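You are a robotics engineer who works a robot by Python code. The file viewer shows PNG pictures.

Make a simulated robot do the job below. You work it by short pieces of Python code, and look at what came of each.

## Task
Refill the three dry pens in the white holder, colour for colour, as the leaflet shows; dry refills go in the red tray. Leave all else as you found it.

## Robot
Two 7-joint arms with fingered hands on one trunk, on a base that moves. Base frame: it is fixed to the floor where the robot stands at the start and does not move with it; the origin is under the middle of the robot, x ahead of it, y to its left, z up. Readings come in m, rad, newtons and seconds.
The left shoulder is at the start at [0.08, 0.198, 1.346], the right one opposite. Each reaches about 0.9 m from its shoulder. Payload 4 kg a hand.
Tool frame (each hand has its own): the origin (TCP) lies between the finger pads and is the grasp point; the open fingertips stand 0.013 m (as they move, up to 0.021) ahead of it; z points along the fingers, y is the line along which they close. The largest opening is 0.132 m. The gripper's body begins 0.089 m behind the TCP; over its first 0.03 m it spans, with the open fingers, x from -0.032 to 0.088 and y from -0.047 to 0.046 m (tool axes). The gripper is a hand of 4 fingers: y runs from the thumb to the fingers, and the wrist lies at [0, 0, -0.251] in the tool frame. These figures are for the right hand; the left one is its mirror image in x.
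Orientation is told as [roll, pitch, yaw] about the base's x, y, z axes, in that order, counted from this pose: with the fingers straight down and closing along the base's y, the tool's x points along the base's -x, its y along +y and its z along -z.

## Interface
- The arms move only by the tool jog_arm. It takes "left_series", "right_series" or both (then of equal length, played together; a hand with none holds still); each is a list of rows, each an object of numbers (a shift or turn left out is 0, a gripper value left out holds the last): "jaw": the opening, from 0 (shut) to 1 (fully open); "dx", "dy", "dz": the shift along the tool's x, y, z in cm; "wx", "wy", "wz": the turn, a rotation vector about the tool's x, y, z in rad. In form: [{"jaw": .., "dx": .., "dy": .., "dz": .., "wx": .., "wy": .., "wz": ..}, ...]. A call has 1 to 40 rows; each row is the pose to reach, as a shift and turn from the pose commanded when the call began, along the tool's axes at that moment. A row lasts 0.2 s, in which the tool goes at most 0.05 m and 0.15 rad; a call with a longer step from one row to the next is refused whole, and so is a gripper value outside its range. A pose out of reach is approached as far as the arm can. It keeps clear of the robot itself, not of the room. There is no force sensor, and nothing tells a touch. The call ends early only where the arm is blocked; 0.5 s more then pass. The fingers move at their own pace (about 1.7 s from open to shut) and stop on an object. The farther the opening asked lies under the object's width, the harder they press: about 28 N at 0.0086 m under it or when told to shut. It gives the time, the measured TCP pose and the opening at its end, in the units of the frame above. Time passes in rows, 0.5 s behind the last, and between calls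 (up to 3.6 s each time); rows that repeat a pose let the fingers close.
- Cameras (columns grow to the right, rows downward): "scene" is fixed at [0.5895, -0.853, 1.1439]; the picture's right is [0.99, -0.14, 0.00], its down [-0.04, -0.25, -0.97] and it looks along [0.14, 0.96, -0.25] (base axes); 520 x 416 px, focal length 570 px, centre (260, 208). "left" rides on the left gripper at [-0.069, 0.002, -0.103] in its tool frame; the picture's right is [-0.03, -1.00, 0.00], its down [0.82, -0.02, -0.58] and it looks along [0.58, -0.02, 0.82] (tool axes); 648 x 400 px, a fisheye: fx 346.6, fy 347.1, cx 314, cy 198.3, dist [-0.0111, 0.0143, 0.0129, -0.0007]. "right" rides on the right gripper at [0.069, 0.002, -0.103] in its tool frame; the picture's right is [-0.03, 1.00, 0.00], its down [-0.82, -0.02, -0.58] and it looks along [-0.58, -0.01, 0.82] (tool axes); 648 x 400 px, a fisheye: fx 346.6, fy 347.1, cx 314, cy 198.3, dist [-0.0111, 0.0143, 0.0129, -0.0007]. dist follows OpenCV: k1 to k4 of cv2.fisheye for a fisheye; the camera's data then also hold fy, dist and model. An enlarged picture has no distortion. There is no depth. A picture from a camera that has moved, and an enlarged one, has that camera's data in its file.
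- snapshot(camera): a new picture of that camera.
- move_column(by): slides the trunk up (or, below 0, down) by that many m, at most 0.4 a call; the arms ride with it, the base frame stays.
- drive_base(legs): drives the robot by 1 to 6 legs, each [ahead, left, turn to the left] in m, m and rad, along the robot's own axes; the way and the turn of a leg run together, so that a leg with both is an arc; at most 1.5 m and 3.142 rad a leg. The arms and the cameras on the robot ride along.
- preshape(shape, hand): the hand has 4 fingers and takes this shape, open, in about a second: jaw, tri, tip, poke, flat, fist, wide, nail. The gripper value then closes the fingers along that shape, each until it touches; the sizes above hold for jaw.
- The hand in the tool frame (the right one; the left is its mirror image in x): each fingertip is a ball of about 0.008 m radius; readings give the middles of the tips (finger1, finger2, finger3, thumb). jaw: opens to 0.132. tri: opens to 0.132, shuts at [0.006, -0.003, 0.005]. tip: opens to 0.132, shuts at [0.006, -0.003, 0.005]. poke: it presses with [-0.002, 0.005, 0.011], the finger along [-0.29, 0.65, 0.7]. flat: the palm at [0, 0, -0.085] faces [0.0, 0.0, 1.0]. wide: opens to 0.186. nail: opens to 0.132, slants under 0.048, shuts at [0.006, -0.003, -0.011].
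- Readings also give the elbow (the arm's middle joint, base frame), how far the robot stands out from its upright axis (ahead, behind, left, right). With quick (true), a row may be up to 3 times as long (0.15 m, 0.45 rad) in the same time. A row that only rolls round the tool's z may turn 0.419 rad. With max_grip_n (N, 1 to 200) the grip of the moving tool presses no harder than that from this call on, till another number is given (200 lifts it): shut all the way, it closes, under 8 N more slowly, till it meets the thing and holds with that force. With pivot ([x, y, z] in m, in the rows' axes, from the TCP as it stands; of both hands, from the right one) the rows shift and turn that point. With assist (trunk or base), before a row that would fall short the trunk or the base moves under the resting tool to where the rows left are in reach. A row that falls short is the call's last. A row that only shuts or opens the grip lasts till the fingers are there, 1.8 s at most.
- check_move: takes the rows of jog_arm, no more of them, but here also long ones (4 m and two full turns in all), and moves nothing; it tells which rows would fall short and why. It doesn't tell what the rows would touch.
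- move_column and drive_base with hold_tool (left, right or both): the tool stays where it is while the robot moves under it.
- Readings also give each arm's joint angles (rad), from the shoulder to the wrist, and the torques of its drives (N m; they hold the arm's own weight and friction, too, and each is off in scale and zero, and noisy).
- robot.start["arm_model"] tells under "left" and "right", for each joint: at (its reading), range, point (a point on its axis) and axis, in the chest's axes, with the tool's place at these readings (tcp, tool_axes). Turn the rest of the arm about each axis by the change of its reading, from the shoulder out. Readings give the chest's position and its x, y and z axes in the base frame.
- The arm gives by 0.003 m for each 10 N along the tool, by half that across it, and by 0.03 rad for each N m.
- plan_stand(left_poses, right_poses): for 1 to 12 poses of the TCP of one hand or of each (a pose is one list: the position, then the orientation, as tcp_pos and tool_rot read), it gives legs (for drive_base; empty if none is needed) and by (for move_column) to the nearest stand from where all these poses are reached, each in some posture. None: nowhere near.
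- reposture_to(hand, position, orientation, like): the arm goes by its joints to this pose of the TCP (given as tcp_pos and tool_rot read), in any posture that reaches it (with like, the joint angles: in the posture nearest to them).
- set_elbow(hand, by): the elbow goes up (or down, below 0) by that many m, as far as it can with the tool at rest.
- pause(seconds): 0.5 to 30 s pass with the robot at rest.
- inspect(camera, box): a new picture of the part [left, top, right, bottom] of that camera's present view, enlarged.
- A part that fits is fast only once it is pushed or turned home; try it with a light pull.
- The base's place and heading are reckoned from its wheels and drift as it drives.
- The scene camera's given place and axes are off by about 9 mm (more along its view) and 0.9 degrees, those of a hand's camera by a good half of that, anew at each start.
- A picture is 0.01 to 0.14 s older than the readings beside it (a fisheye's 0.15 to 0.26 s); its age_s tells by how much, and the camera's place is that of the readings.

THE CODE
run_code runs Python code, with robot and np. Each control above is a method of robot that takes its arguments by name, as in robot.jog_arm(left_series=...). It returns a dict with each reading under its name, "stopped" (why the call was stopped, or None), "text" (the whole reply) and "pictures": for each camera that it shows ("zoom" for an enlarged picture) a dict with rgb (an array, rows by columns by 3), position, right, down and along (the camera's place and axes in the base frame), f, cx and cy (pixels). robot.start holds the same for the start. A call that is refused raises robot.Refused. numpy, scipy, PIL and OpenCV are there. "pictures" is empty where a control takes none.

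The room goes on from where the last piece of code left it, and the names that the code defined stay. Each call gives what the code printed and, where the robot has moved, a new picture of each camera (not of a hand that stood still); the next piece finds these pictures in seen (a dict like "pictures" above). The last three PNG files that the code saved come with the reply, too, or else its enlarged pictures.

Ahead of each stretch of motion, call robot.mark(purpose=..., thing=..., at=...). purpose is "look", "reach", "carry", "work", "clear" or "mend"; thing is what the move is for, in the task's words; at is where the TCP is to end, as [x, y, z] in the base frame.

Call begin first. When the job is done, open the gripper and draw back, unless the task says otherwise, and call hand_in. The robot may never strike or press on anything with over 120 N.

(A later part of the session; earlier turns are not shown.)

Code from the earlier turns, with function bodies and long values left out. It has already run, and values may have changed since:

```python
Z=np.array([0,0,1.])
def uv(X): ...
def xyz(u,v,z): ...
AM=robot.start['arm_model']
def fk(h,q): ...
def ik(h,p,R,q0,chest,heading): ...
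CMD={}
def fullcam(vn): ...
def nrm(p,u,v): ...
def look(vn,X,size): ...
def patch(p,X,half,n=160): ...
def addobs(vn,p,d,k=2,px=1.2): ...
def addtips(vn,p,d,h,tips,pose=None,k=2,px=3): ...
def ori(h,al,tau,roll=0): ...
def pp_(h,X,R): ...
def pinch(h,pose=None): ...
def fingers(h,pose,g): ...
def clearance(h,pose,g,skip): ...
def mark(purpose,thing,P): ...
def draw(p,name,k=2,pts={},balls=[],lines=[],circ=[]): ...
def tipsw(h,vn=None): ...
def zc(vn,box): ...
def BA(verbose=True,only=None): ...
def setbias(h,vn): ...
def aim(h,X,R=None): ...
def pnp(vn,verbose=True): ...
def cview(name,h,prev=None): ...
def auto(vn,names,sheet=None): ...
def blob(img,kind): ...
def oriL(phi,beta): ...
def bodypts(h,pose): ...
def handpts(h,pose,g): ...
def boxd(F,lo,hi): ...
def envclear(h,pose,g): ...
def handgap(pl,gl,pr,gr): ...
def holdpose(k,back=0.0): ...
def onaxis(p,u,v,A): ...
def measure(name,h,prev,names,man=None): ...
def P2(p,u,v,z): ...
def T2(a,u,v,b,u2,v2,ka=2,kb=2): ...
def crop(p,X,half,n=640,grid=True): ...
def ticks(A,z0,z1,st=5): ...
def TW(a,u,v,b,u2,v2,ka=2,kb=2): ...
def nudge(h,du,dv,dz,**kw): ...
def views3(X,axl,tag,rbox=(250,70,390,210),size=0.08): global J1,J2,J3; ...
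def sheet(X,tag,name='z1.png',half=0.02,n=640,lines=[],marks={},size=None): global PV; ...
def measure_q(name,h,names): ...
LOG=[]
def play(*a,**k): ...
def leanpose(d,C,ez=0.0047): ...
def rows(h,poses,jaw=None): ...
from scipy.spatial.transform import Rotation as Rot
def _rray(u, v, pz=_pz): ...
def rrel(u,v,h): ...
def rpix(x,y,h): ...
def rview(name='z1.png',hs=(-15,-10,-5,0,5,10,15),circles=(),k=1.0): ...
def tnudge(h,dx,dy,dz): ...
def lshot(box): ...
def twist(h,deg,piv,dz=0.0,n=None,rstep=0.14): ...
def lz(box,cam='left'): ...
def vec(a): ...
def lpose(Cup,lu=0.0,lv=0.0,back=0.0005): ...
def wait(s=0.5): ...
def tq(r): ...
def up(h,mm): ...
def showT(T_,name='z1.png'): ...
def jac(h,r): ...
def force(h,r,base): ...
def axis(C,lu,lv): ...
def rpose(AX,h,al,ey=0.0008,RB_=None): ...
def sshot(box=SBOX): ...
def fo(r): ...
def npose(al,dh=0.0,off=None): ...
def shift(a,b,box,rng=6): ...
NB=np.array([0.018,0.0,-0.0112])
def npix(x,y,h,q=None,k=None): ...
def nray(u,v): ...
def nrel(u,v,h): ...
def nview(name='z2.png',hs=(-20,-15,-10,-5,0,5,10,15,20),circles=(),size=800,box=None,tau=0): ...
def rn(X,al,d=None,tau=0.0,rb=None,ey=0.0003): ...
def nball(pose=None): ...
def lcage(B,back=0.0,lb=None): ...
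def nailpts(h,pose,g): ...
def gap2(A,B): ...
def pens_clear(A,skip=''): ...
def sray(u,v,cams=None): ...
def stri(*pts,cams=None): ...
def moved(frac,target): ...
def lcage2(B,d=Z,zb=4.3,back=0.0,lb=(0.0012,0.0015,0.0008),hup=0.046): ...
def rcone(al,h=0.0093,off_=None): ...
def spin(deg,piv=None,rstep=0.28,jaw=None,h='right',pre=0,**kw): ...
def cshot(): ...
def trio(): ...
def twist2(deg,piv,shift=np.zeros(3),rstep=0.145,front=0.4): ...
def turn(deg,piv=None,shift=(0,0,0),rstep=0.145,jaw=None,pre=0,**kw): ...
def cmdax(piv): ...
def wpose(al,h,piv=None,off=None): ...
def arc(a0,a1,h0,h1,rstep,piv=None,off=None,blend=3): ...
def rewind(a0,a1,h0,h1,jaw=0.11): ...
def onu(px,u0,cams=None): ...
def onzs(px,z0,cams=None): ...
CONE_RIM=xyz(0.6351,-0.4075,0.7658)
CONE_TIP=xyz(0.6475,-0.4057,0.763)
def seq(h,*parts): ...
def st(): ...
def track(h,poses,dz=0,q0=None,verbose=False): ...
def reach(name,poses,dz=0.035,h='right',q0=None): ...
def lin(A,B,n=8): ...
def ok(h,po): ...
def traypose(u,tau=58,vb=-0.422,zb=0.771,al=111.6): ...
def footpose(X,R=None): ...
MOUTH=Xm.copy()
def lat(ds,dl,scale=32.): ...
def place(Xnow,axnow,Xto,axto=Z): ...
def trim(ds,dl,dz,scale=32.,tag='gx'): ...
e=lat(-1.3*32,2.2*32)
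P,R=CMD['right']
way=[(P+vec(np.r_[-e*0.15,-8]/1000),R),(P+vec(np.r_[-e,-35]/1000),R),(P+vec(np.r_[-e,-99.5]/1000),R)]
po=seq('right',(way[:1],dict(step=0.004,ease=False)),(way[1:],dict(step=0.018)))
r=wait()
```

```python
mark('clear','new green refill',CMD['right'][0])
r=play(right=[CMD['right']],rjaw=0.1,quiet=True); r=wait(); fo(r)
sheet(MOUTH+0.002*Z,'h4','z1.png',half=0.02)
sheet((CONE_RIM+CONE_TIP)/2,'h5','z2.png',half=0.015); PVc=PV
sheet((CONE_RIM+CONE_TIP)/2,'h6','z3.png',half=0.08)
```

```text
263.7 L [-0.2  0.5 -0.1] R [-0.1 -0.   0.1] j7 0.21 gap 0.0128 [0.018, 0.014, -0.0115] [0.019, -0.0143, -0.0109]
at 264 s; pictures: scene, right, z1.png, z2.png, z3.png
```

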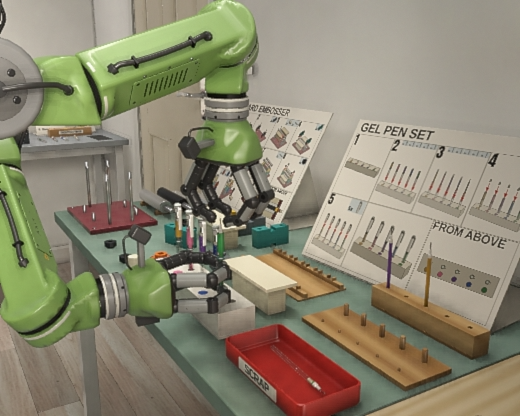

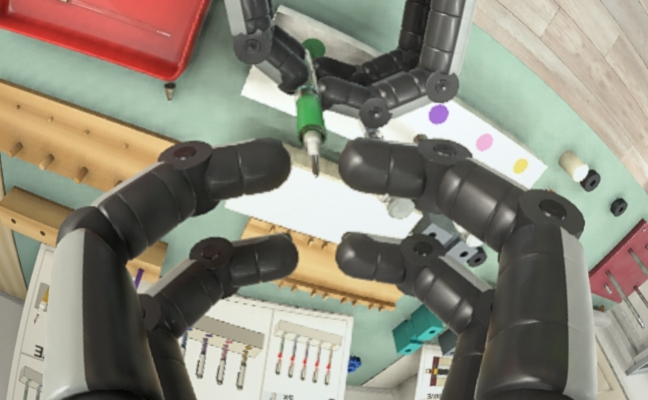

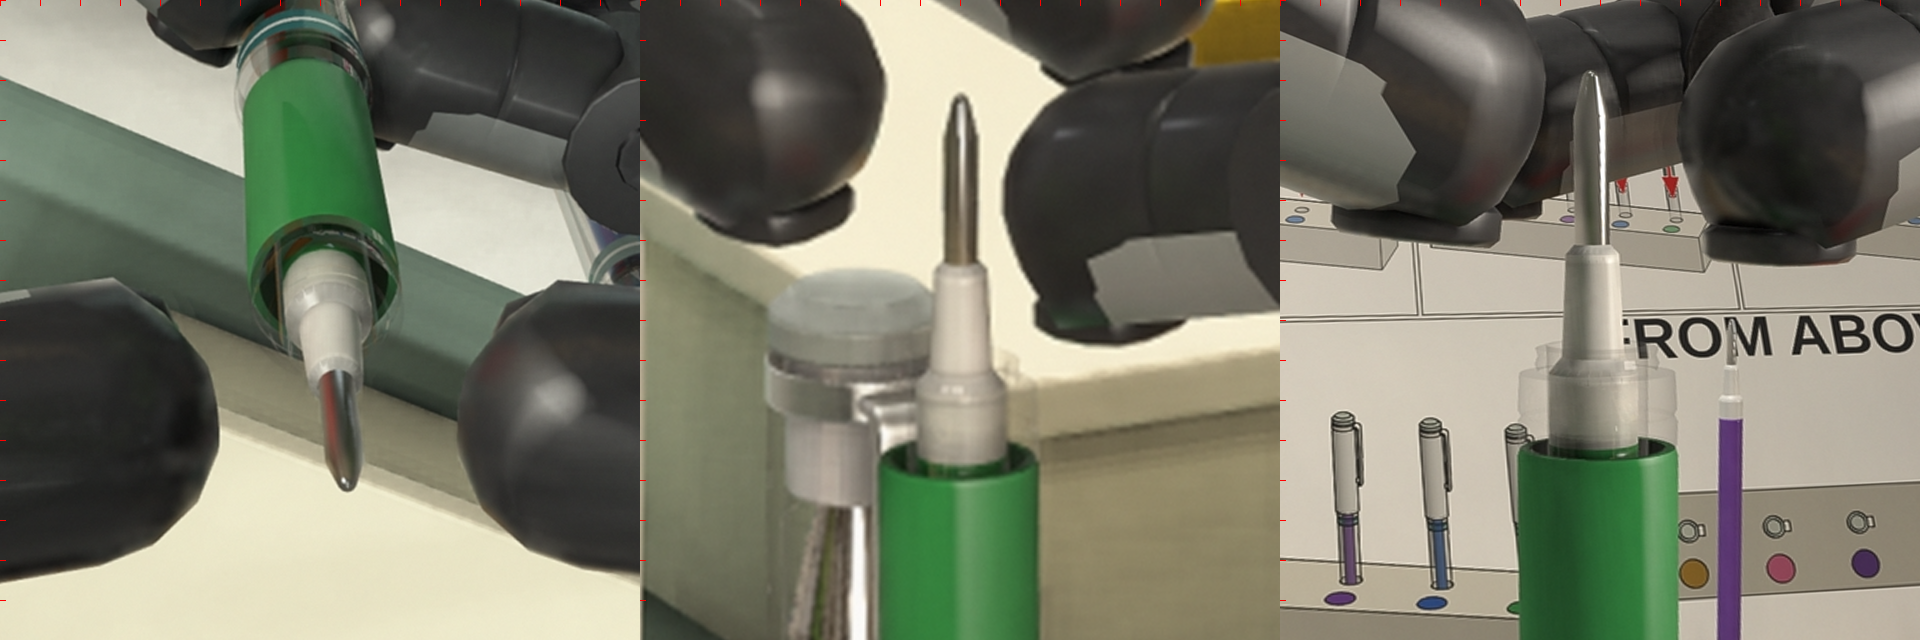

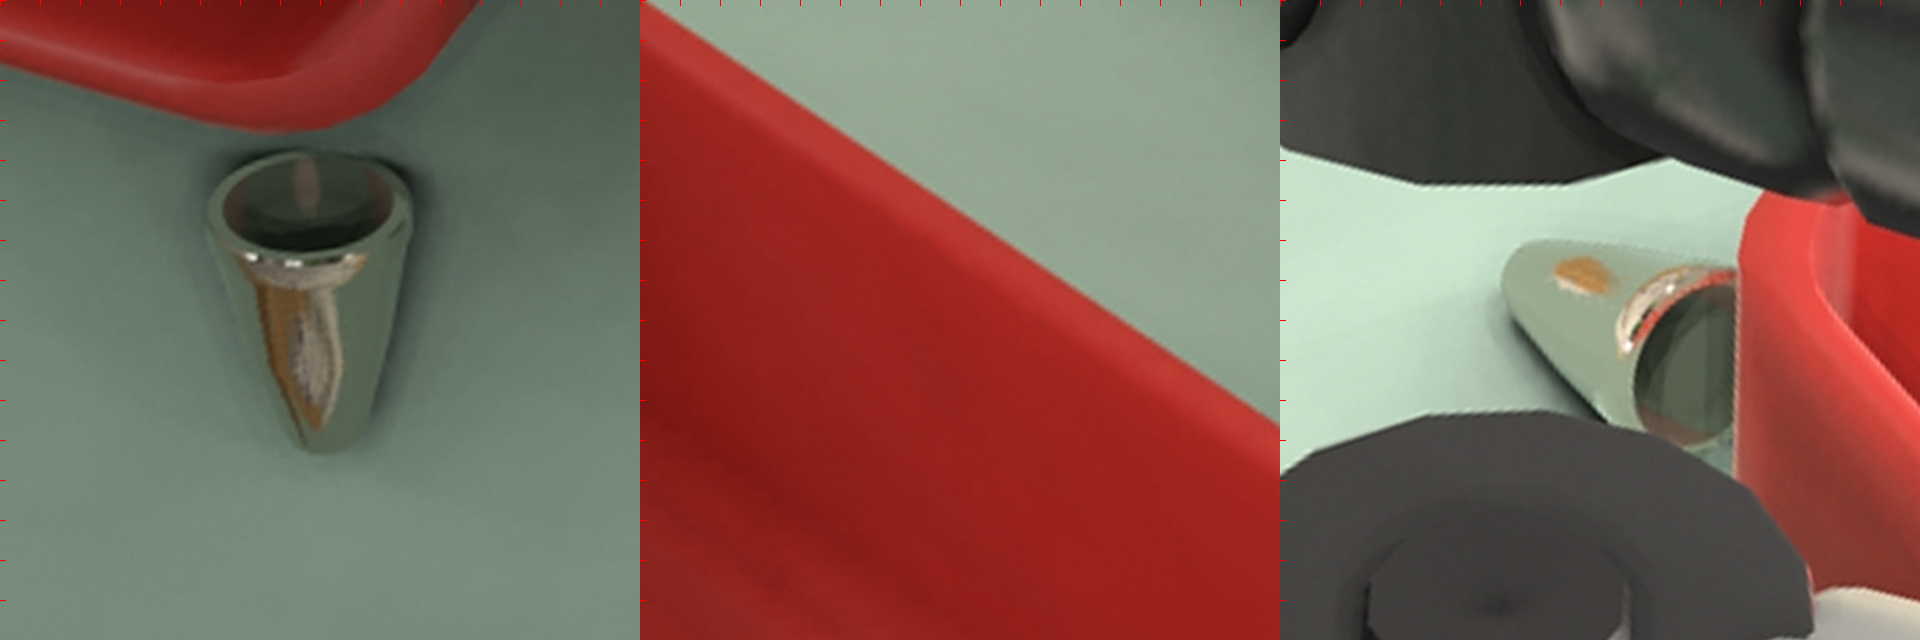

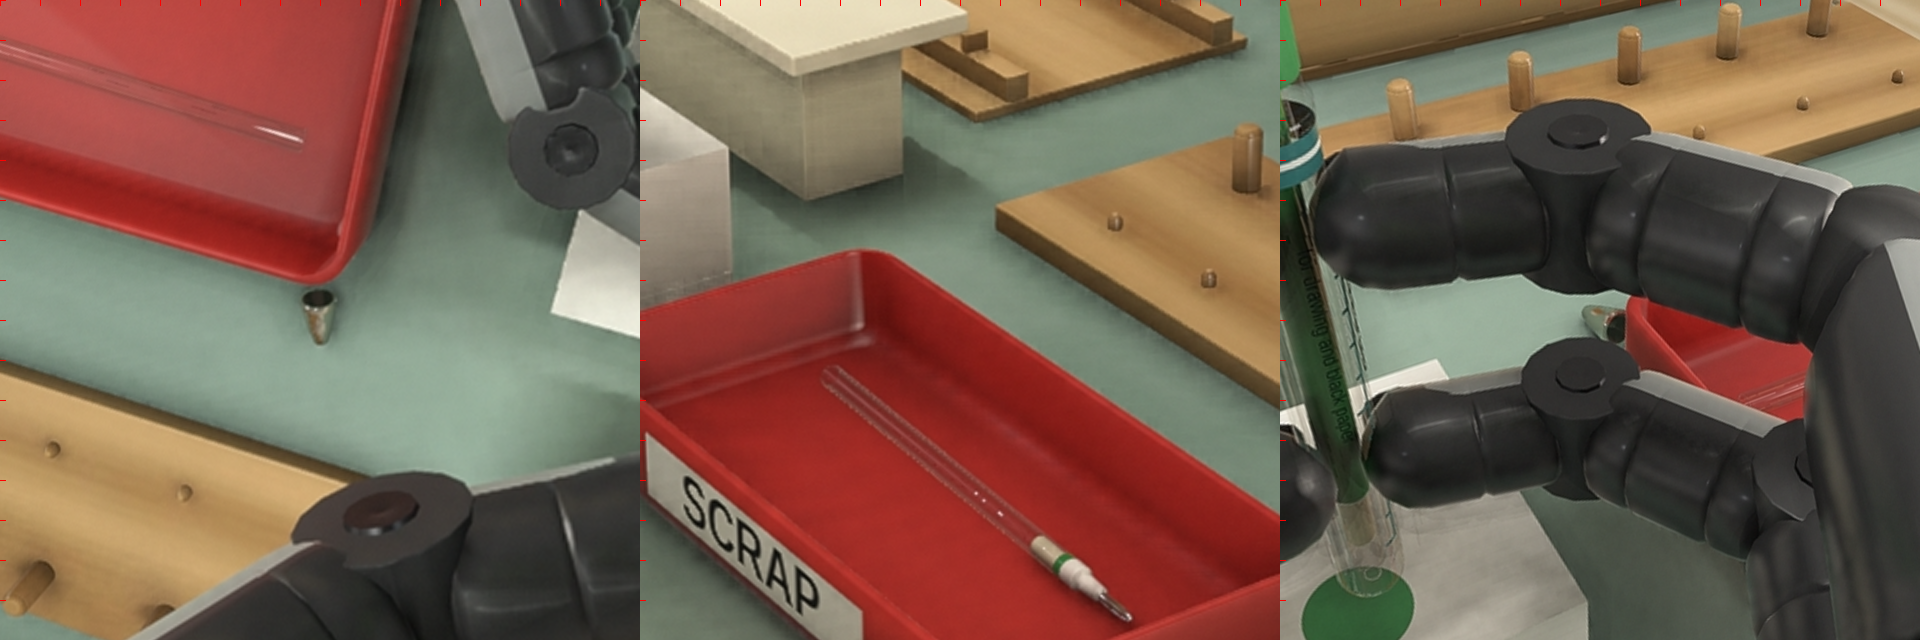

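```python
sheet(MOUTH+0.002*Z,'h7','z1.png',half=0.02)
stri((961,95),(1592,72)); stri((960,263),(1592,246)); stri((958,462),(1598,448))
sheet(xyz(0.566,-0.3275,0.808),'h8','z1.png',half=0.012)
sheet(xyz(0.586,-0.273,0.875),'h9','z2.png',half=0.02)
```

```text
uvz [ 0.5672 -0.3269  0.9328] res [0.4, 0.4]
uvz [ 0.5671 -0.3269  0.922 ] res [0.5, 0.5]
uvz [ 0.5669 -0.3272  0.9092] res [0.6, 0.6]
at 264 s; pictures: z1.png, z2.png
```

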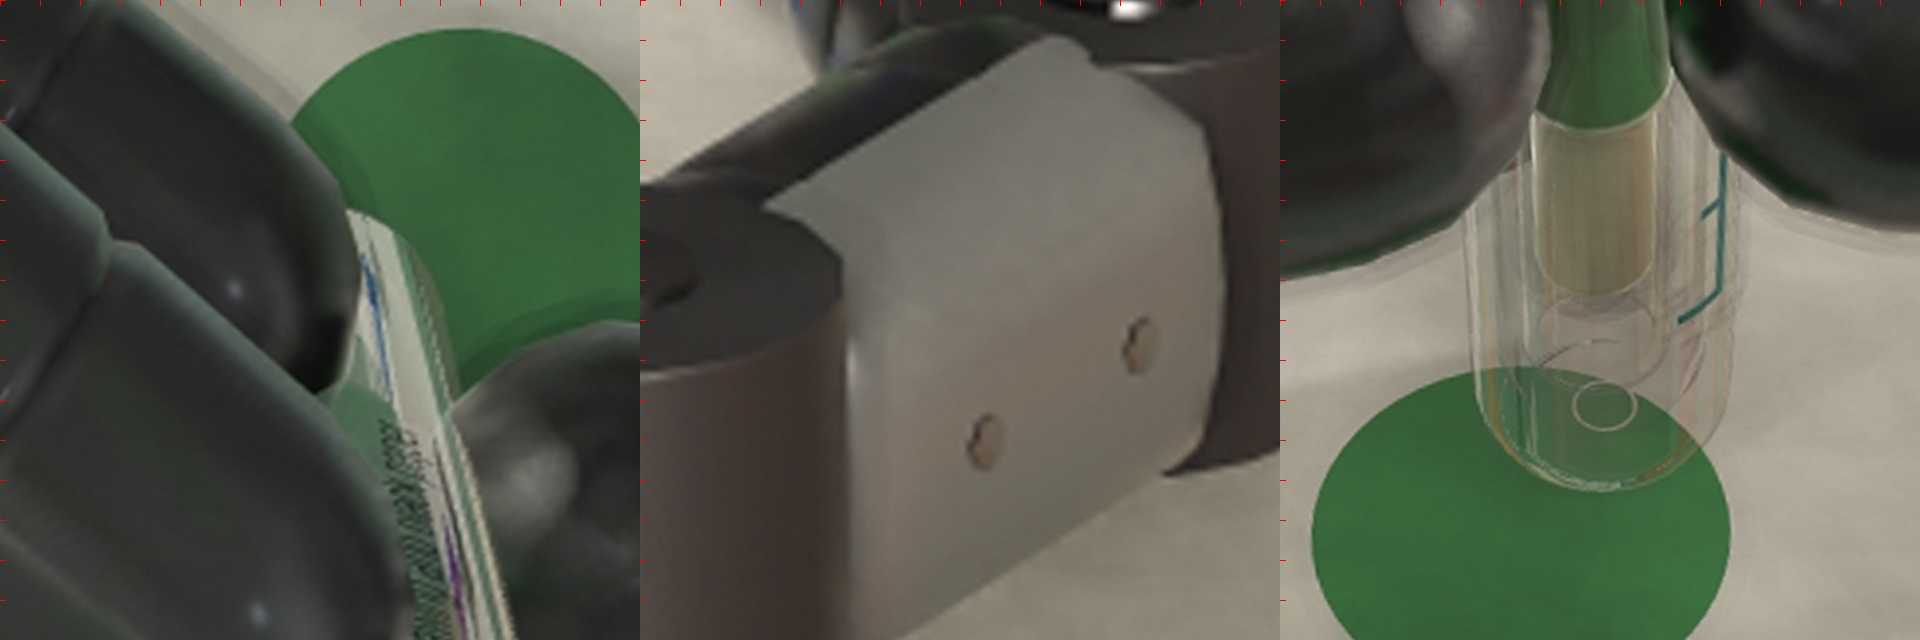

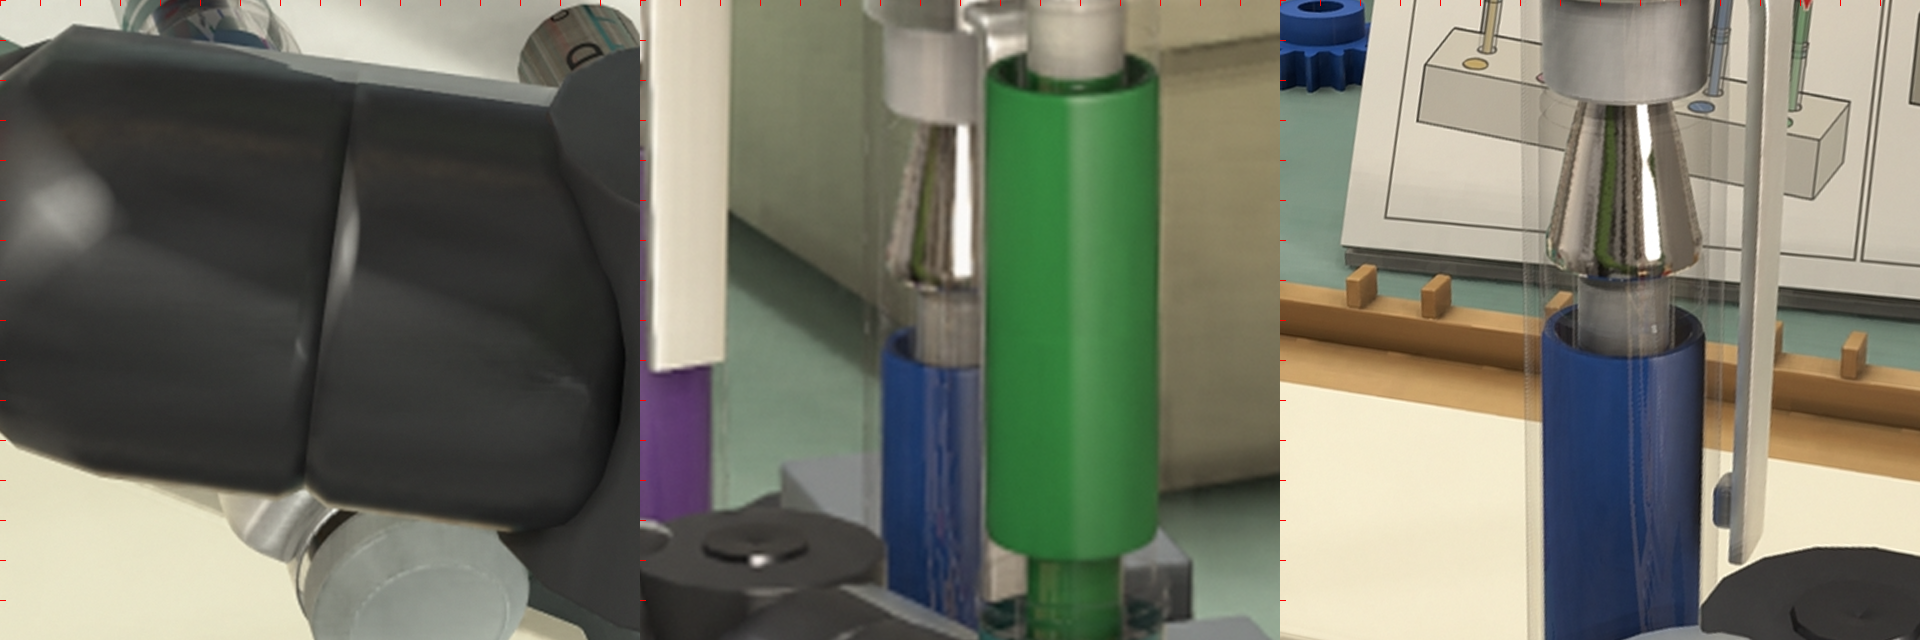

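```python
P,R=CMD['right']
p1=(P+vec(np.array([0.8,0.5,0])/1000),R)
mark('work','new green refill',p1[0]-0.002*Z)
r=play(right=[p1,p1],rjaw=[0.1,0],max_grip_n=10,quiet=True); fo(r)
r=play(right=[up('right',-1.2),up('right',-2.4)],quiet=True); r=wait(); fo(r)
sheet(MOUTH+0.002*Z,'i1','z1.png',half=0.02)
```

```text
264.9 L [ 0.5  0.2 -0.6] R [ 0.4  0.3 -0.5] j7 0.22 gap 0.0003 [0.018, 0.0066, -0.0121] [0.0189, -0.0077, -0.0121]
266.0 L [-0.1  0.5 -0.2] R [ 0.7  0.4 -0.5] j7 0.21 gap 0.0002 [0.0177, 0.0069, -0.0125] [0.0186, -0.0075, -0.0125]
at 266 s; pictures: scene, right, z1.png
```

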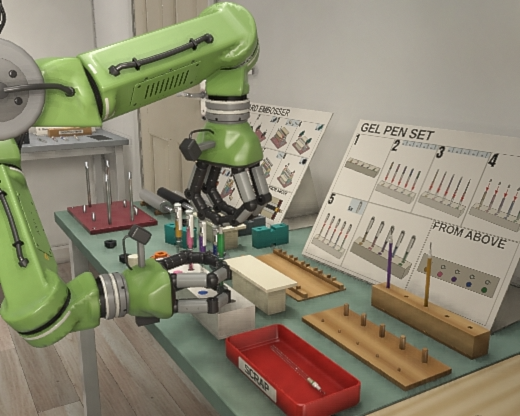

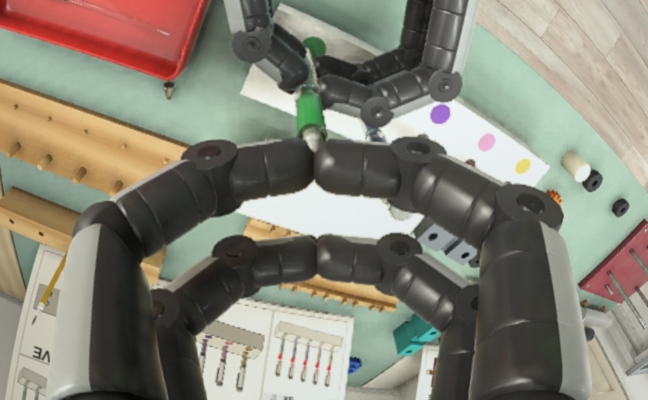

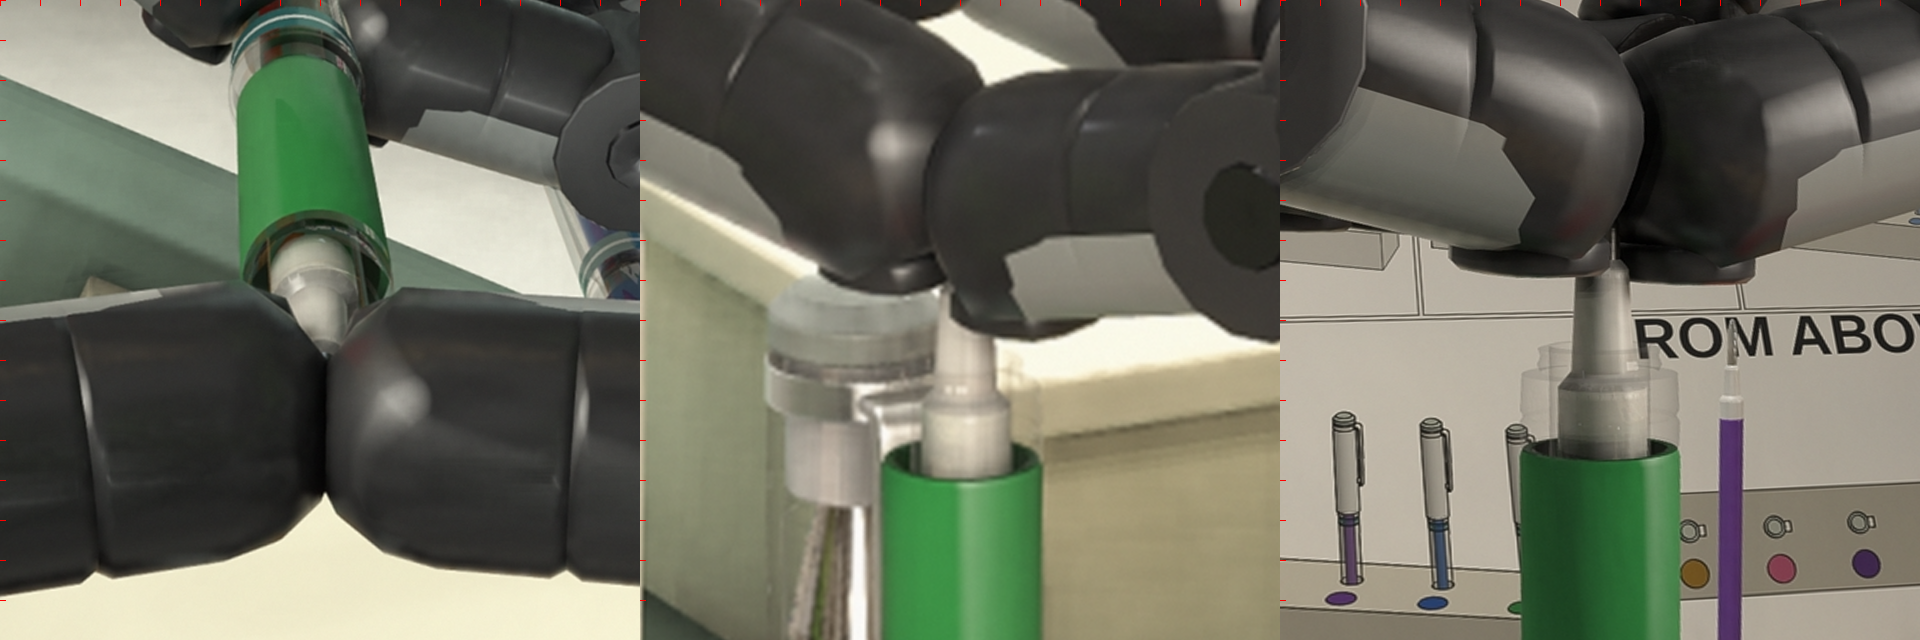

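```python
r=play(right=[up('right',-1.2)],quiet=True); r=wait(); fo(r)
sheet(MOUTH+0.002*Z,'i2','z1.png',half=0.02)
mark('clear','new green refill',CMD['right'][0])
r=play(right=[CMD['right']],rjaw=0.1,quiet=True); r=wait(); fo(r)
sheet(MOUTH+0.002*Z,'i3','z2.png',half=0.02)
```

```text
267.1 L [0.1 0.8 0. ] R [-0.2 -0.2 -1.7] j7 0.14 gap 0.0002 [0.0177, 0.0069, -0.0125] [0.0186, -0.0075, -0.0125]
268.8 L [-0.1  0.4 -0.1] R [ 0.  -0.  -0.4] j7 0.21 gap 0.0121 [0.0177, 0.0145, -0.011] [0.0191, -0.0131, -0.0103]
at 269 s; pictures: scene, right, z1.png, z2.png
```

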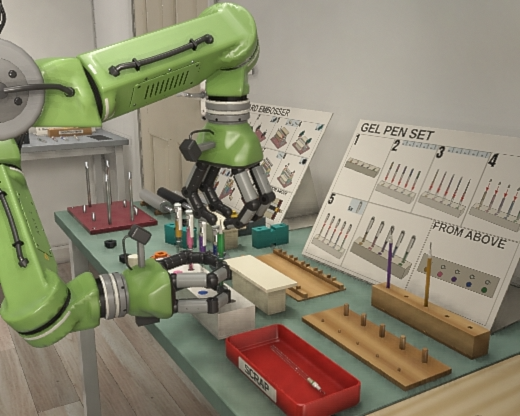

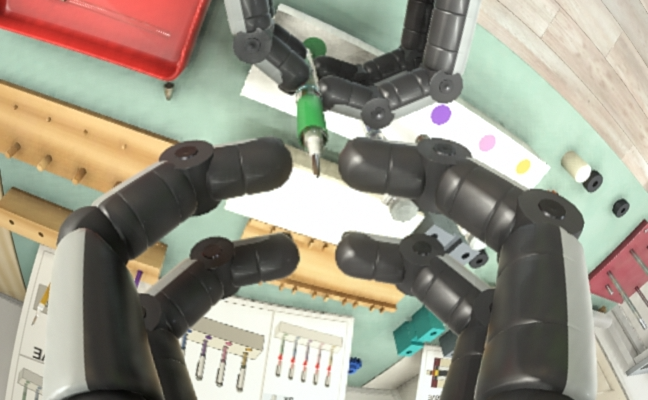

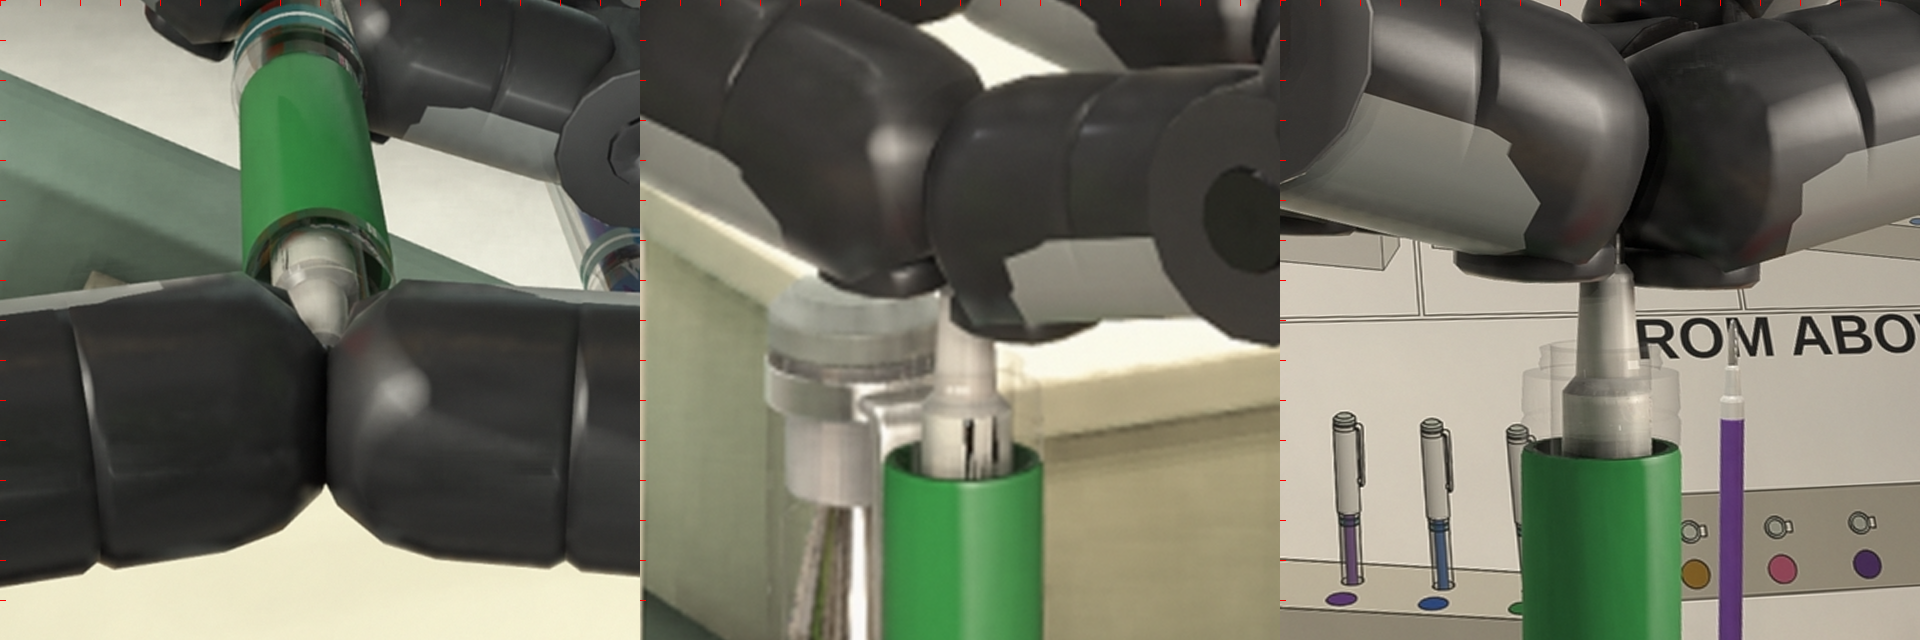

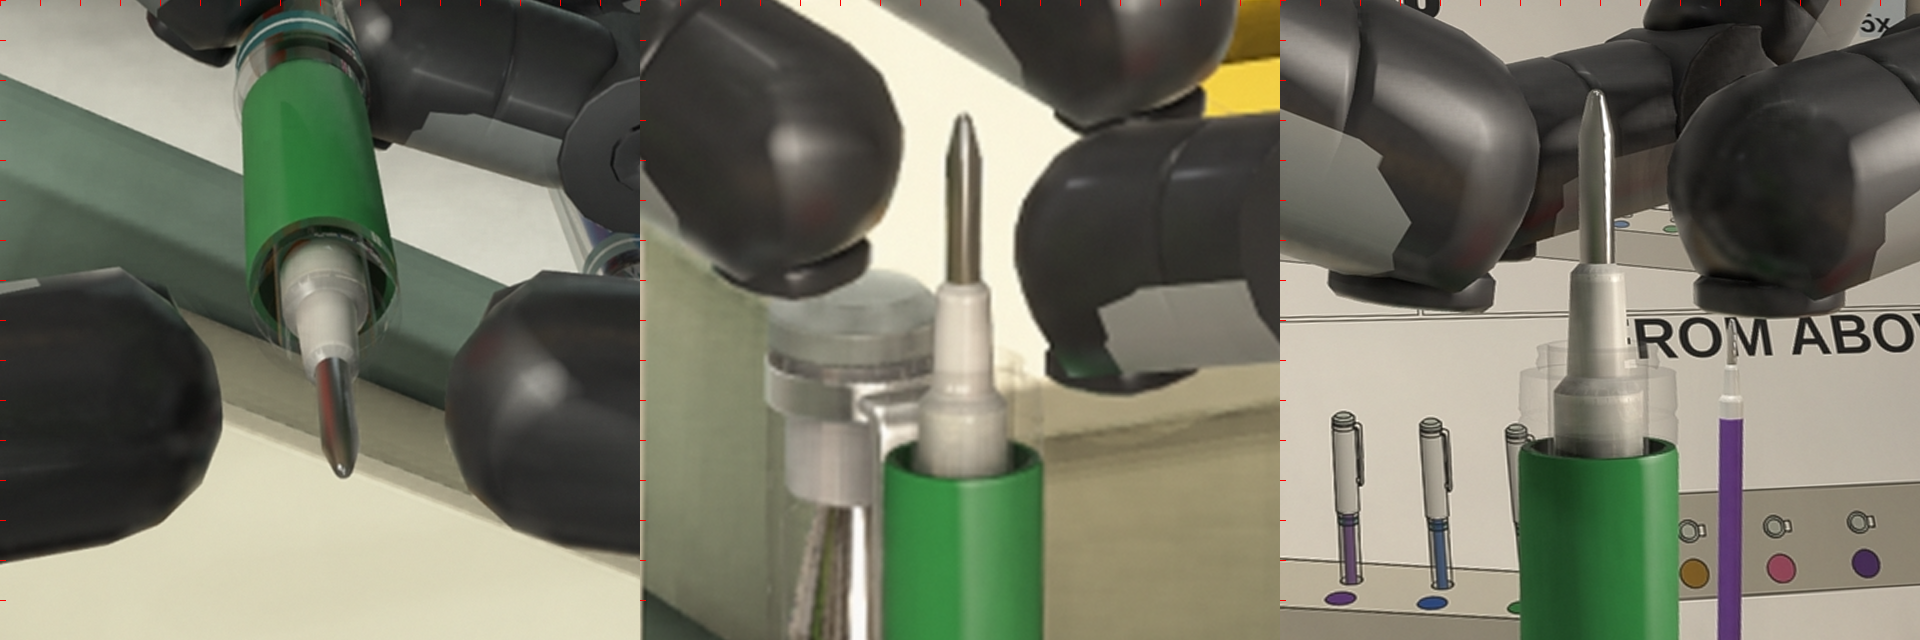

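```python
rng=np.random.default_rng(0)
def allik(h,P,R,n=14,dz=0):
    ch,hd,qq=st(); lo,hi=np.array(AM[h]['range']).T; sols=[]
    for i in range(n):
        q0=lo+(hi-lo)*rng.uniform(0.1,0.9,7); q0[:4]=[0.2,-0.3,0.3,1.3]+rng.normal(0,0.4,4)
        q,e=ik(h,P,R,q0,ch+[0,0,dz],hd)
        if e<0.001: sols.append(q)
    return sols
def hor(az,el,cam,X,pair=None):
    "level hand pointing az deg from u, el deg up; cam=+1: camera above"
    z=vec([np.cos(np.radians(az))*np.cos(np.radians(el)),np.sin(np.radians(az))*np.cos(np.radians(el)),np.sin(np.radians(el))])
    x=Z-z*(Z@z); x/=np.linalg.norm(x); x*=cam; R=np.column_stack([x,np.cross(z,x),z])
    return (X-R@np.array([-cam*0.018,0,-0.0045]),R)
lo,hi=np.array(AM['right']['range']).T
for az in (30,50,70,90,110):
  for el in (10,-15):
    for cam in (1,-1):
        P,R=hor(az,el,cam,xyz(0.567,-0.327,0.935)); S=allik('right',P,R,10)
        best={}
        for q in S:
            k=np.sign(q[5]); m=np.minimum(q-lo,hi-q).min()
            if k not in best or m>best[k][0]: best[k]=(m,q)
        print(az,el,cam,[(round(m,2),np.round(q,2).tolist()) for m,q in best.values()])
```

```text
30 10 1 [(np.float64(0.39), [0.65, -0.53, -0.06, 1.66, -1.7, 1.6, 2.09]), (np.float64(0.47), [0.65, -0.58, 0.02, 1.61, 2.39, -1.6, -0.11])]
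30 10 -1 [(np.float64(0.01), [0.65, -0.77, 0.43, 1.35, 2.41, -1.62, 2.99]), (np.float64(0.54), [0.65, -0.61, 0.09, 1.57, -1.7, 1.6, -1.07])]
30 -15 1 [(np.float64(0.39), [0.54, -0.77, 0.14, 1.99, 1.73, -1.24, 0.25]), (np.float64(0.26), [0.54, -0.89, 0.36, 1.85, -2.08, 1.23, 2.67])]
30 -15 -1 [(np.float64(0.25), [0.54, -0.9, 0.39, 1.83, -2.08, 1.23, -0.48]), (np.float64(0.12), [0.54, -0.69, -0.01, 2.07, 1.72, -1.24, -2.88])]
50 10 1 [(np.float64(0.44), [0.74, -0.36, 0.02, 1.49, 2.42, -2.1, 0.32]), (np.float64(0.52), [0.74, -0.64, 0.63, 1.06, -2.18, 2.12, 1.91])]
50 10 -1 [(np.float64(0.62), [0.74, -0.53, 0.39, 1.25, -2.17, 2.11, -1.17]), (np.float64(0.17), [0.74, -0.43, 0.16, 1.41, 2.42, -2.11, -2.83])]
50 -15 1 [(np.float64(0.44), [0.67, -0.63, 0.32, 1.76, -2.43, 1.87, 2.44]), (np.float64(0.52), [0.67, -0.49, 0.06, 1.92, 1.91, -1.88, 0.52])]
50 -15 -1 [(np.float64(0.44), [0.67, -0.69, 0.44, 1.69, -2.42, 1.86, -0.72])]
70 10 1 [(np.float64(0.29), [0.66, -0.47, 1.06, 0.32, 2.51, -2.53, 0.37]), (np.float64(0.32), [0.66, -0.12, 0.01, 1.3, -2.55, 2.54, 1.78])]
70 10 -1 [(np.float64(0.27), [0.66, -0.37, 0.61, 0.85, 2.59, -2.55, -2.57]), (np.float64(0.32), [0.66, -0.1, -0.02, 1.32, -2.55, 2.54, -1.36])]
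70 -15 1 [(np.float64(0.55), [0.62, -0.5, 0.55, 1.43, 2.12, -2.31, 0.68]), (np.float64(0.16), [0.62, -0.76, 1.11, 0.96, -2.7, 2.23, 2.02])]
70 -15 -1 [(np.float64(0.14), [0.62, -0.47, 0.49, 1.47, -2.72, 2.32, -1.01]), (np.float64(0.55), [0.62, -0.48, 0.5, 1.46, 2.13, -2.32, -2.45])]
90 10 1 []
90 10 -1 []
90 -15 1 [(np.float64(0.24), [0.51, -0.48, 1.16, 0.6, 2.21, -2.62, 0.63])]
90 -15 -1 [(np.float64(0.2), [0.51, -0.46, 1.07, 0.71, 2.26, -2.66, -2.44])]
110 10 1 []
110 10 -1 []
110 -15 1 []
110 -15 -1 []
at 269 s; pictures: none, as the robot has not moved
```

```python
print('rim',onzs((309,205),0.7657,PVc),'tip',onzs((323,438),0.7631,PVc))
print('L rim/tip',onzs((1712,362),0.7657,PVc),onzs((1545,283),0.7631,PVc))
stri((309,205),(1712,362),cams=PVc); stri((323,438),(1545,283),cams=PVc)
sheet((CONE_RIM+CONE_TIP)/2,'i4','z3.png',half=0.08)
print('plate corners',onzs((640+153,55),0.8105),onzs((640+328,13),0.8105))
print('board corner',onzs((640+356,207),0.7676), 'edge',onzs((640+639,370),0.7676))
print('holder corner',onzs((640+90,147),0.8006))
print('tray', onzs((640+245,252),0.788),onzs((640+639,513),0.788))
```

```text
rim [ 0.6352 -0.4079  0.7657] tip [ 0.6479 -0.4056  0.7631]
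L rim/tip [ 0.6348 -0.409   0.7657] [ 0.6463 -0.4063  0.7631]
uvz [ 0.6346 -0.4082  0.7663] res [0.5, 0.5]
uvz [ 0.648  -0.4064  0.7619] res [0.7, 0.7]
plate corners [ 0.6397 -0.3319  0.8105] [ 0.6936 -0.3337  0.8105]
board corner [ 0.6825 -0.3632  0.7676] edge [ 0.6865 -0.4766  0.7676]
holder corner [ 0.6075 -0.3535  0.8006]
tray [ 0.6208 -0.4041  0.788 ] [ 0.6213 -0.5551  0.788 ]
at 269 s; pictures: z3.png
```

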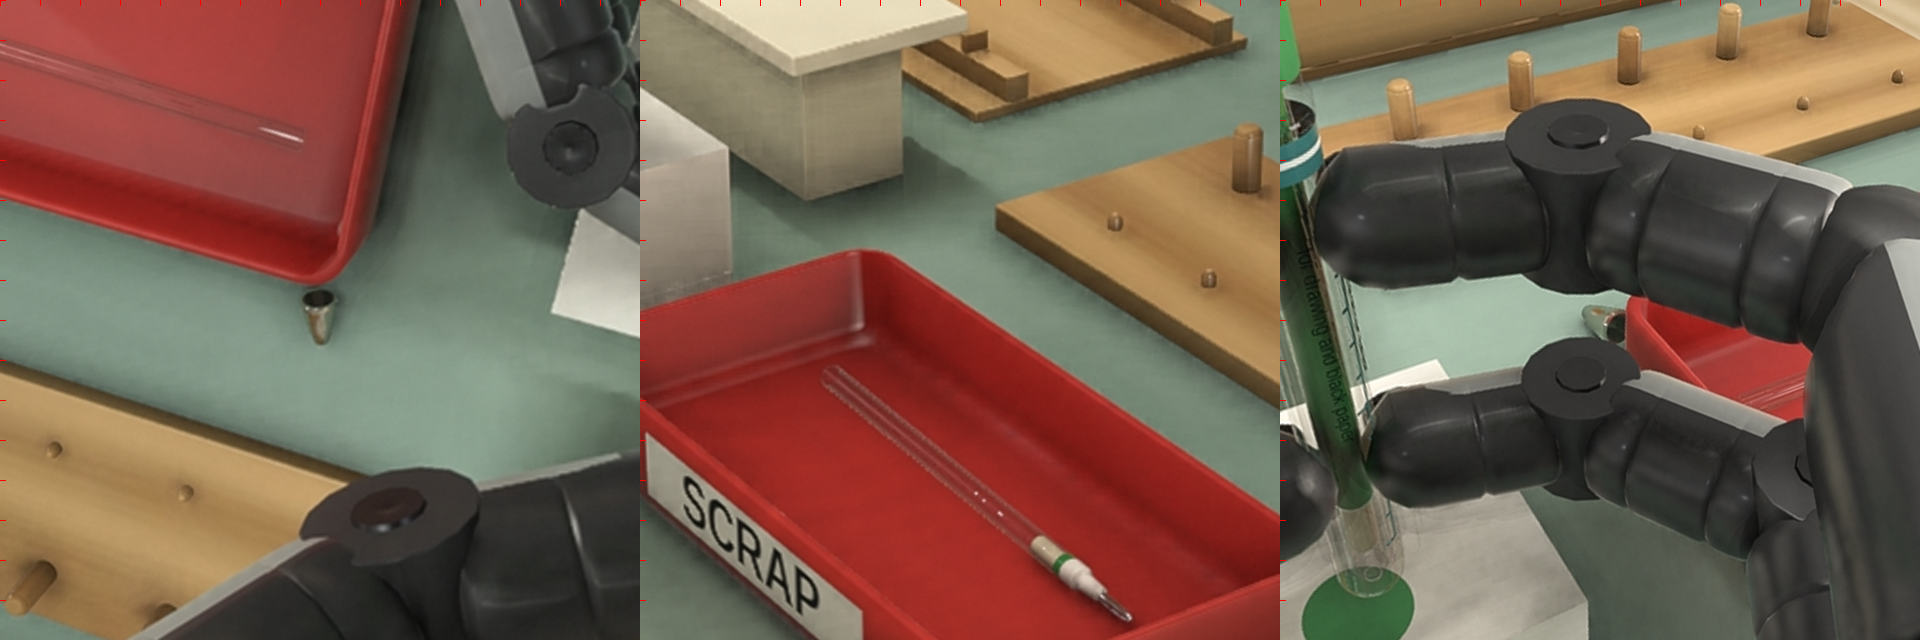

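```python
CONE_RIM=xyz(0.635,-0.4081,0.7658); CAZ=10.0
NB2=np.array([-0.018,0,-0.0112])
def hpts(h,pose,g):
    "slimmer sphere model of the hand (nail shape)"
    P,R=pose; out=[]; w=g/2+0.008
    for x in (0.018,-0.018):
        for s in (1,-1):
            pts=[(w,-0.0112,0.008),(w+0.023,-0.0150,0.0095),(w+0.042,-0.046,0.0105),(0.037,-0.09,0.011)]
            for a,b in zip(pts[:-1],pts[1:]):
                for t in np.linspace(0,1,8):
                    y,z,rad=np.array(a)*(1-t)+np.array(b)*t; out.append([*(P+R@np.array([x,s*y,z])),rad])
    sx=1 if h=='right' else -1
    out.append([*(P+R@np.array([sx*0.069,0.0,-0.112])),0.021]); out.append([*(P+R@np.array([sx*0.045,0.0,-0.115])),0.010])
    for x in (-0.012,0.012):
        for y in (-0.027,0,0.027):
            for z in (-0.11,-0.135): out.append([*(P+R@np.array([x,y,z])),0.024])
    for z in (-0.16,-0.19,-0.22,-0.25): out.append([*(P+R@np.array([0,0,z])),0.04])
    return np.array(out)
BOXES=dict(table=([.48,-.6,.7],[1.1,.5,.7612]),holder=([.548,-.3535,.76],[.6078,-.095,.8006]),blue=([.579,-.284,.8],[.593,-.266,.903]),pens=([.579,-.234,.8],[.593,-.116,.903]),
  tray=([.53,-.578,.76],[.621,-.40,.789]),board=([.683,-.581,.76],[.76,-.363,.7676]),plate=([.638,-.333,.806],[.694,-.185,.811]),cream=([.6505,-.32,.76],[.681,-.199,.806]),
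  pegs=([.739,-.556,.76],[.747,-.389,.7862]),refills=([.822,-.476,.76],[.829,-.39,.8935]),rack=([.81,-.575,.76],[.84,-.375,.7957]))
def clr(pose,g,h='right',other=True,extra={},n=4):
    F=hpts(h,pose,g); dd={k:boxd(F,*b) for k,b in {**BOXES,**extra}.items()}
    if other: dd['other']=gap2(F,hpts('left' if h=='right' else 'right',CMD['left' if h=='right' else 'right'],0.005))
    return {k:round(float(v)*1000,1) for k,v in sorted(dd.items(),key=lambda kv:kv[1])[:n]}
def conepick(az,tau,dx=0.0025,hn=0.0017):
    R=ori('right',201.6+az,-tau); e=vec([np.cos(np.radians(CAZ)),np.sin(np.radians(CAZ)),0])
    Xc=CONE_RIM+e*dx; Xc[2]=0.7612+hn+0.0033      # a point of the nails' side of the cone
    return (Xc-R@(NB2+[0,0,0.0045]),R)
for az in (10,6,3):
    for tau in (4,7):
        p=conepick(az,tau); print(az,tau,'x',uv(p[1][:,0]).round(2),clr(p,0.010,n=6))
```

```text
10 4 x [0.98 0.17 0.07] {'board': 0.9, 'table': 1.5, 'plate': 4.2, 'tray': 6.8, 'holder': 7.6, 'cream': 17.3}
10 7 x [0.98 0.17 0.12] {'table': 1.5, 'board': 2.8, 'plate': 4.6, 'holder': 5.6, 'tray': 6.6, 'cream': 17.9}
6 4 x [0.99 0.1  0.07] {'table': 1.5, 'board': 2.0, 'plate': 6.0, 'tray': 7.7, 'holder': 11.2, 'cream': 19.1}
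6 7 x [0.99 0.1  0.12] {'table': 1.5, 'board': 3.7, 'plate': 6.2, 'tray': 7.5, 'holder': 9.2, 'cream': 19.5}
3 4 x [1.   0.05 0.07] {'table': 1.5, 'board': 2.8, 'tray': 7.3, 'plate': 7.5, 'holder': 14.0, 'cream': 20.6}
3 7 x [0.99 0.05 0.12] {'table': 1.5, 'board': 4.3, 'tray': 6.0, 'plate': 7.6, 'holder': 12.0, 'cream': 20.8}
at 269 s; pictures: none, as the robot has not moved
```

```python
def fkw(h,q):
    ch,hd,_=st(); Rc=Rot.from_euler('z',hd).as_matrix(); p,R,pts=fk(h,q); return (ch+Rc@p,Rc@R)
def elbow(h,q):
    ch,hd,_=st(); Rc=Rot.from_euler('z',hd).as_matrix(); return ch+Rc@fk(h,q)[2][3]
CP=conepick(7,6)
C0=CMD['right']
def alpose(X,al,tau=0,nb=NB): 
    R=ori('right',al,tau); return (X-R@nb,R)
wayA=[up('right',25),alpose(xyz(0.62,-0.385,0.945),110),alpose(xyz(0.665,-0.41,0.89),175),(CP[0]+0.06*Z,CP[1]),(CP[0]+0.015*Z,CP[1]),CP]
o=track('right',seq('right',(wayA,dict(step=0.05,rstep=0.2)))); qpick=o[-1][0]; print('pick',qpick.round(2),o[-1][1])
LIFT=(CP[0]+vec([0.01,-0.05,0.17]),CP[1]); qlift=track('right',lin(CP,LIFT),q0=qpick)[-1][0]; print('lift',qlift.round(2))
TIP=xyz(0.5672,-0.3272,0.9317)
for az,el in ((70,8),(75,5),(65,10)):
    LV=hor(az,el,1,TIP+0.02*Z); LV0=(LV[0]-LV[1][:,2]*0.08+0.02*Z,LV[1])
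    q1,e=ik('right',*LV0,np.array([0.66,-0.4,0.6,0.9,2.5,-2.4,0.37]),*st()[:2]); q2,e2=ik('right',*LV,q1,*st()[:2])
    print(az,el,q1.round(2),round(e,4),q2.round(2),round(e2,4),clr(hor(az,el,1,TIP-0.003*Z),0.012))
for t in np.linspace(0,1,13):
    q=qlift*(1-t)+q1*t; p=fkw('right',q); print(round(t,2),uv(p[0]).round(3),uv(p[1][:,2]).round(2),clr(p,0.004,n=2))
```

```text
pick [ 0.03 -0.35  0.95  0.74  2.74  1.46 -2.18] 2.509448459734163e-07
lift [ 0.17 -0.55  1.42  0.85  2.52  1.99 -2.54]
70 8 [ 0.89 -0.45  1.33  0.03  2.62 -2.86  0.61] 0.0169 [ 0.67 -0.56  1.29  0.19  2.45 -2.49  0.33] 0.0 {'other': 14.7, 'blue': 49.9, 'tray': 91.9, 'pens': 93.6}
75 5 [ 0.84 -0.41  1.34  0.03  2.57 -2.86  0.64] 0.0209 [ 0.64 -0.52  1.29  0.19  2.43 -2.55  0.4 ] 0.0 {'other': 20.1, 'blue': 50.9, 'pens': 94.9, 'tray': 98.8}
65 10 [ 0.94 -0.51  1.34  0.03  2.65 -2.86  0.58] 0.0115 [ 0.69 -0.62  1.31  0.18  2.46 -2.43  0.25] 0.0 {'other': 10.1, 'blue': 48.7, 'tray': 91.5, 'pens': 92.0}
0.0 [ 0.666 -0.455  0.931] [ 0.1   0.01 -0.99] {'other': 114.5, 'refills': 137.3}
0.08 [ 0.703 -0.536  0.923] [ 0.27 -0.22 -0.94] {'refills': 105.3, 'tray': 140.0}
0.17 [ 0.738 -0.603  0.933] [ 0.44 -0.39 -0.81] {'refills': 110.0, 'pegs': 131.2}
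0.25 [ 0.768 -0.651  0.958] [ 0.61 -0.5  -0.62] {'refills': 135.5, 'rack': 151.7}
0.33 [ 0.79  -0.678  0.99 ] [ 0.75 -0.53 -0.4 ] {'refills': 156.5, 'rack': 177.8}
0.42 [ 0.803 -0.682  1.024] [ 0.86 -0.47 -0.18] {'refills': 172.6, 'rack': 202.6}
0.5 [ 0.804 -0.665  1.054] [ 0.94 -0.34  0.03] {'refills': 179.3, 'tray': 218.8}
0.58 [ 0.791 -0.63   1.075] [ 0.97 -0.15  0.19] {'refills': 180.1, 'tray': 198.6}
0.67 [ 0.765 -0.584  1.084] [0.95 0.07 0.31] {'tray': 179.6, 'refills': 183.4}
0.75 [ 0.724 -0.531  1.078] [0.88 0.31 0.36] {'tray': 163.1, 'table': 187.0}
0.83 [ 0.671 -0.478  1.057] [0.76 0.54 0.35] {'tray': 150.6, 'other': 167.9}
0.92 [ 0.609 -0.43   1.022] [0.61 0.74 0.28] {'other': 115.5, 'tray': 140.7}
1.0 [ 0.541 -0.392  0.975] [0.43 0.89 0.16] {'other': 58.8, 'blue': 124.5}
at 269 s; pictures: none, as the robot has not moved
```

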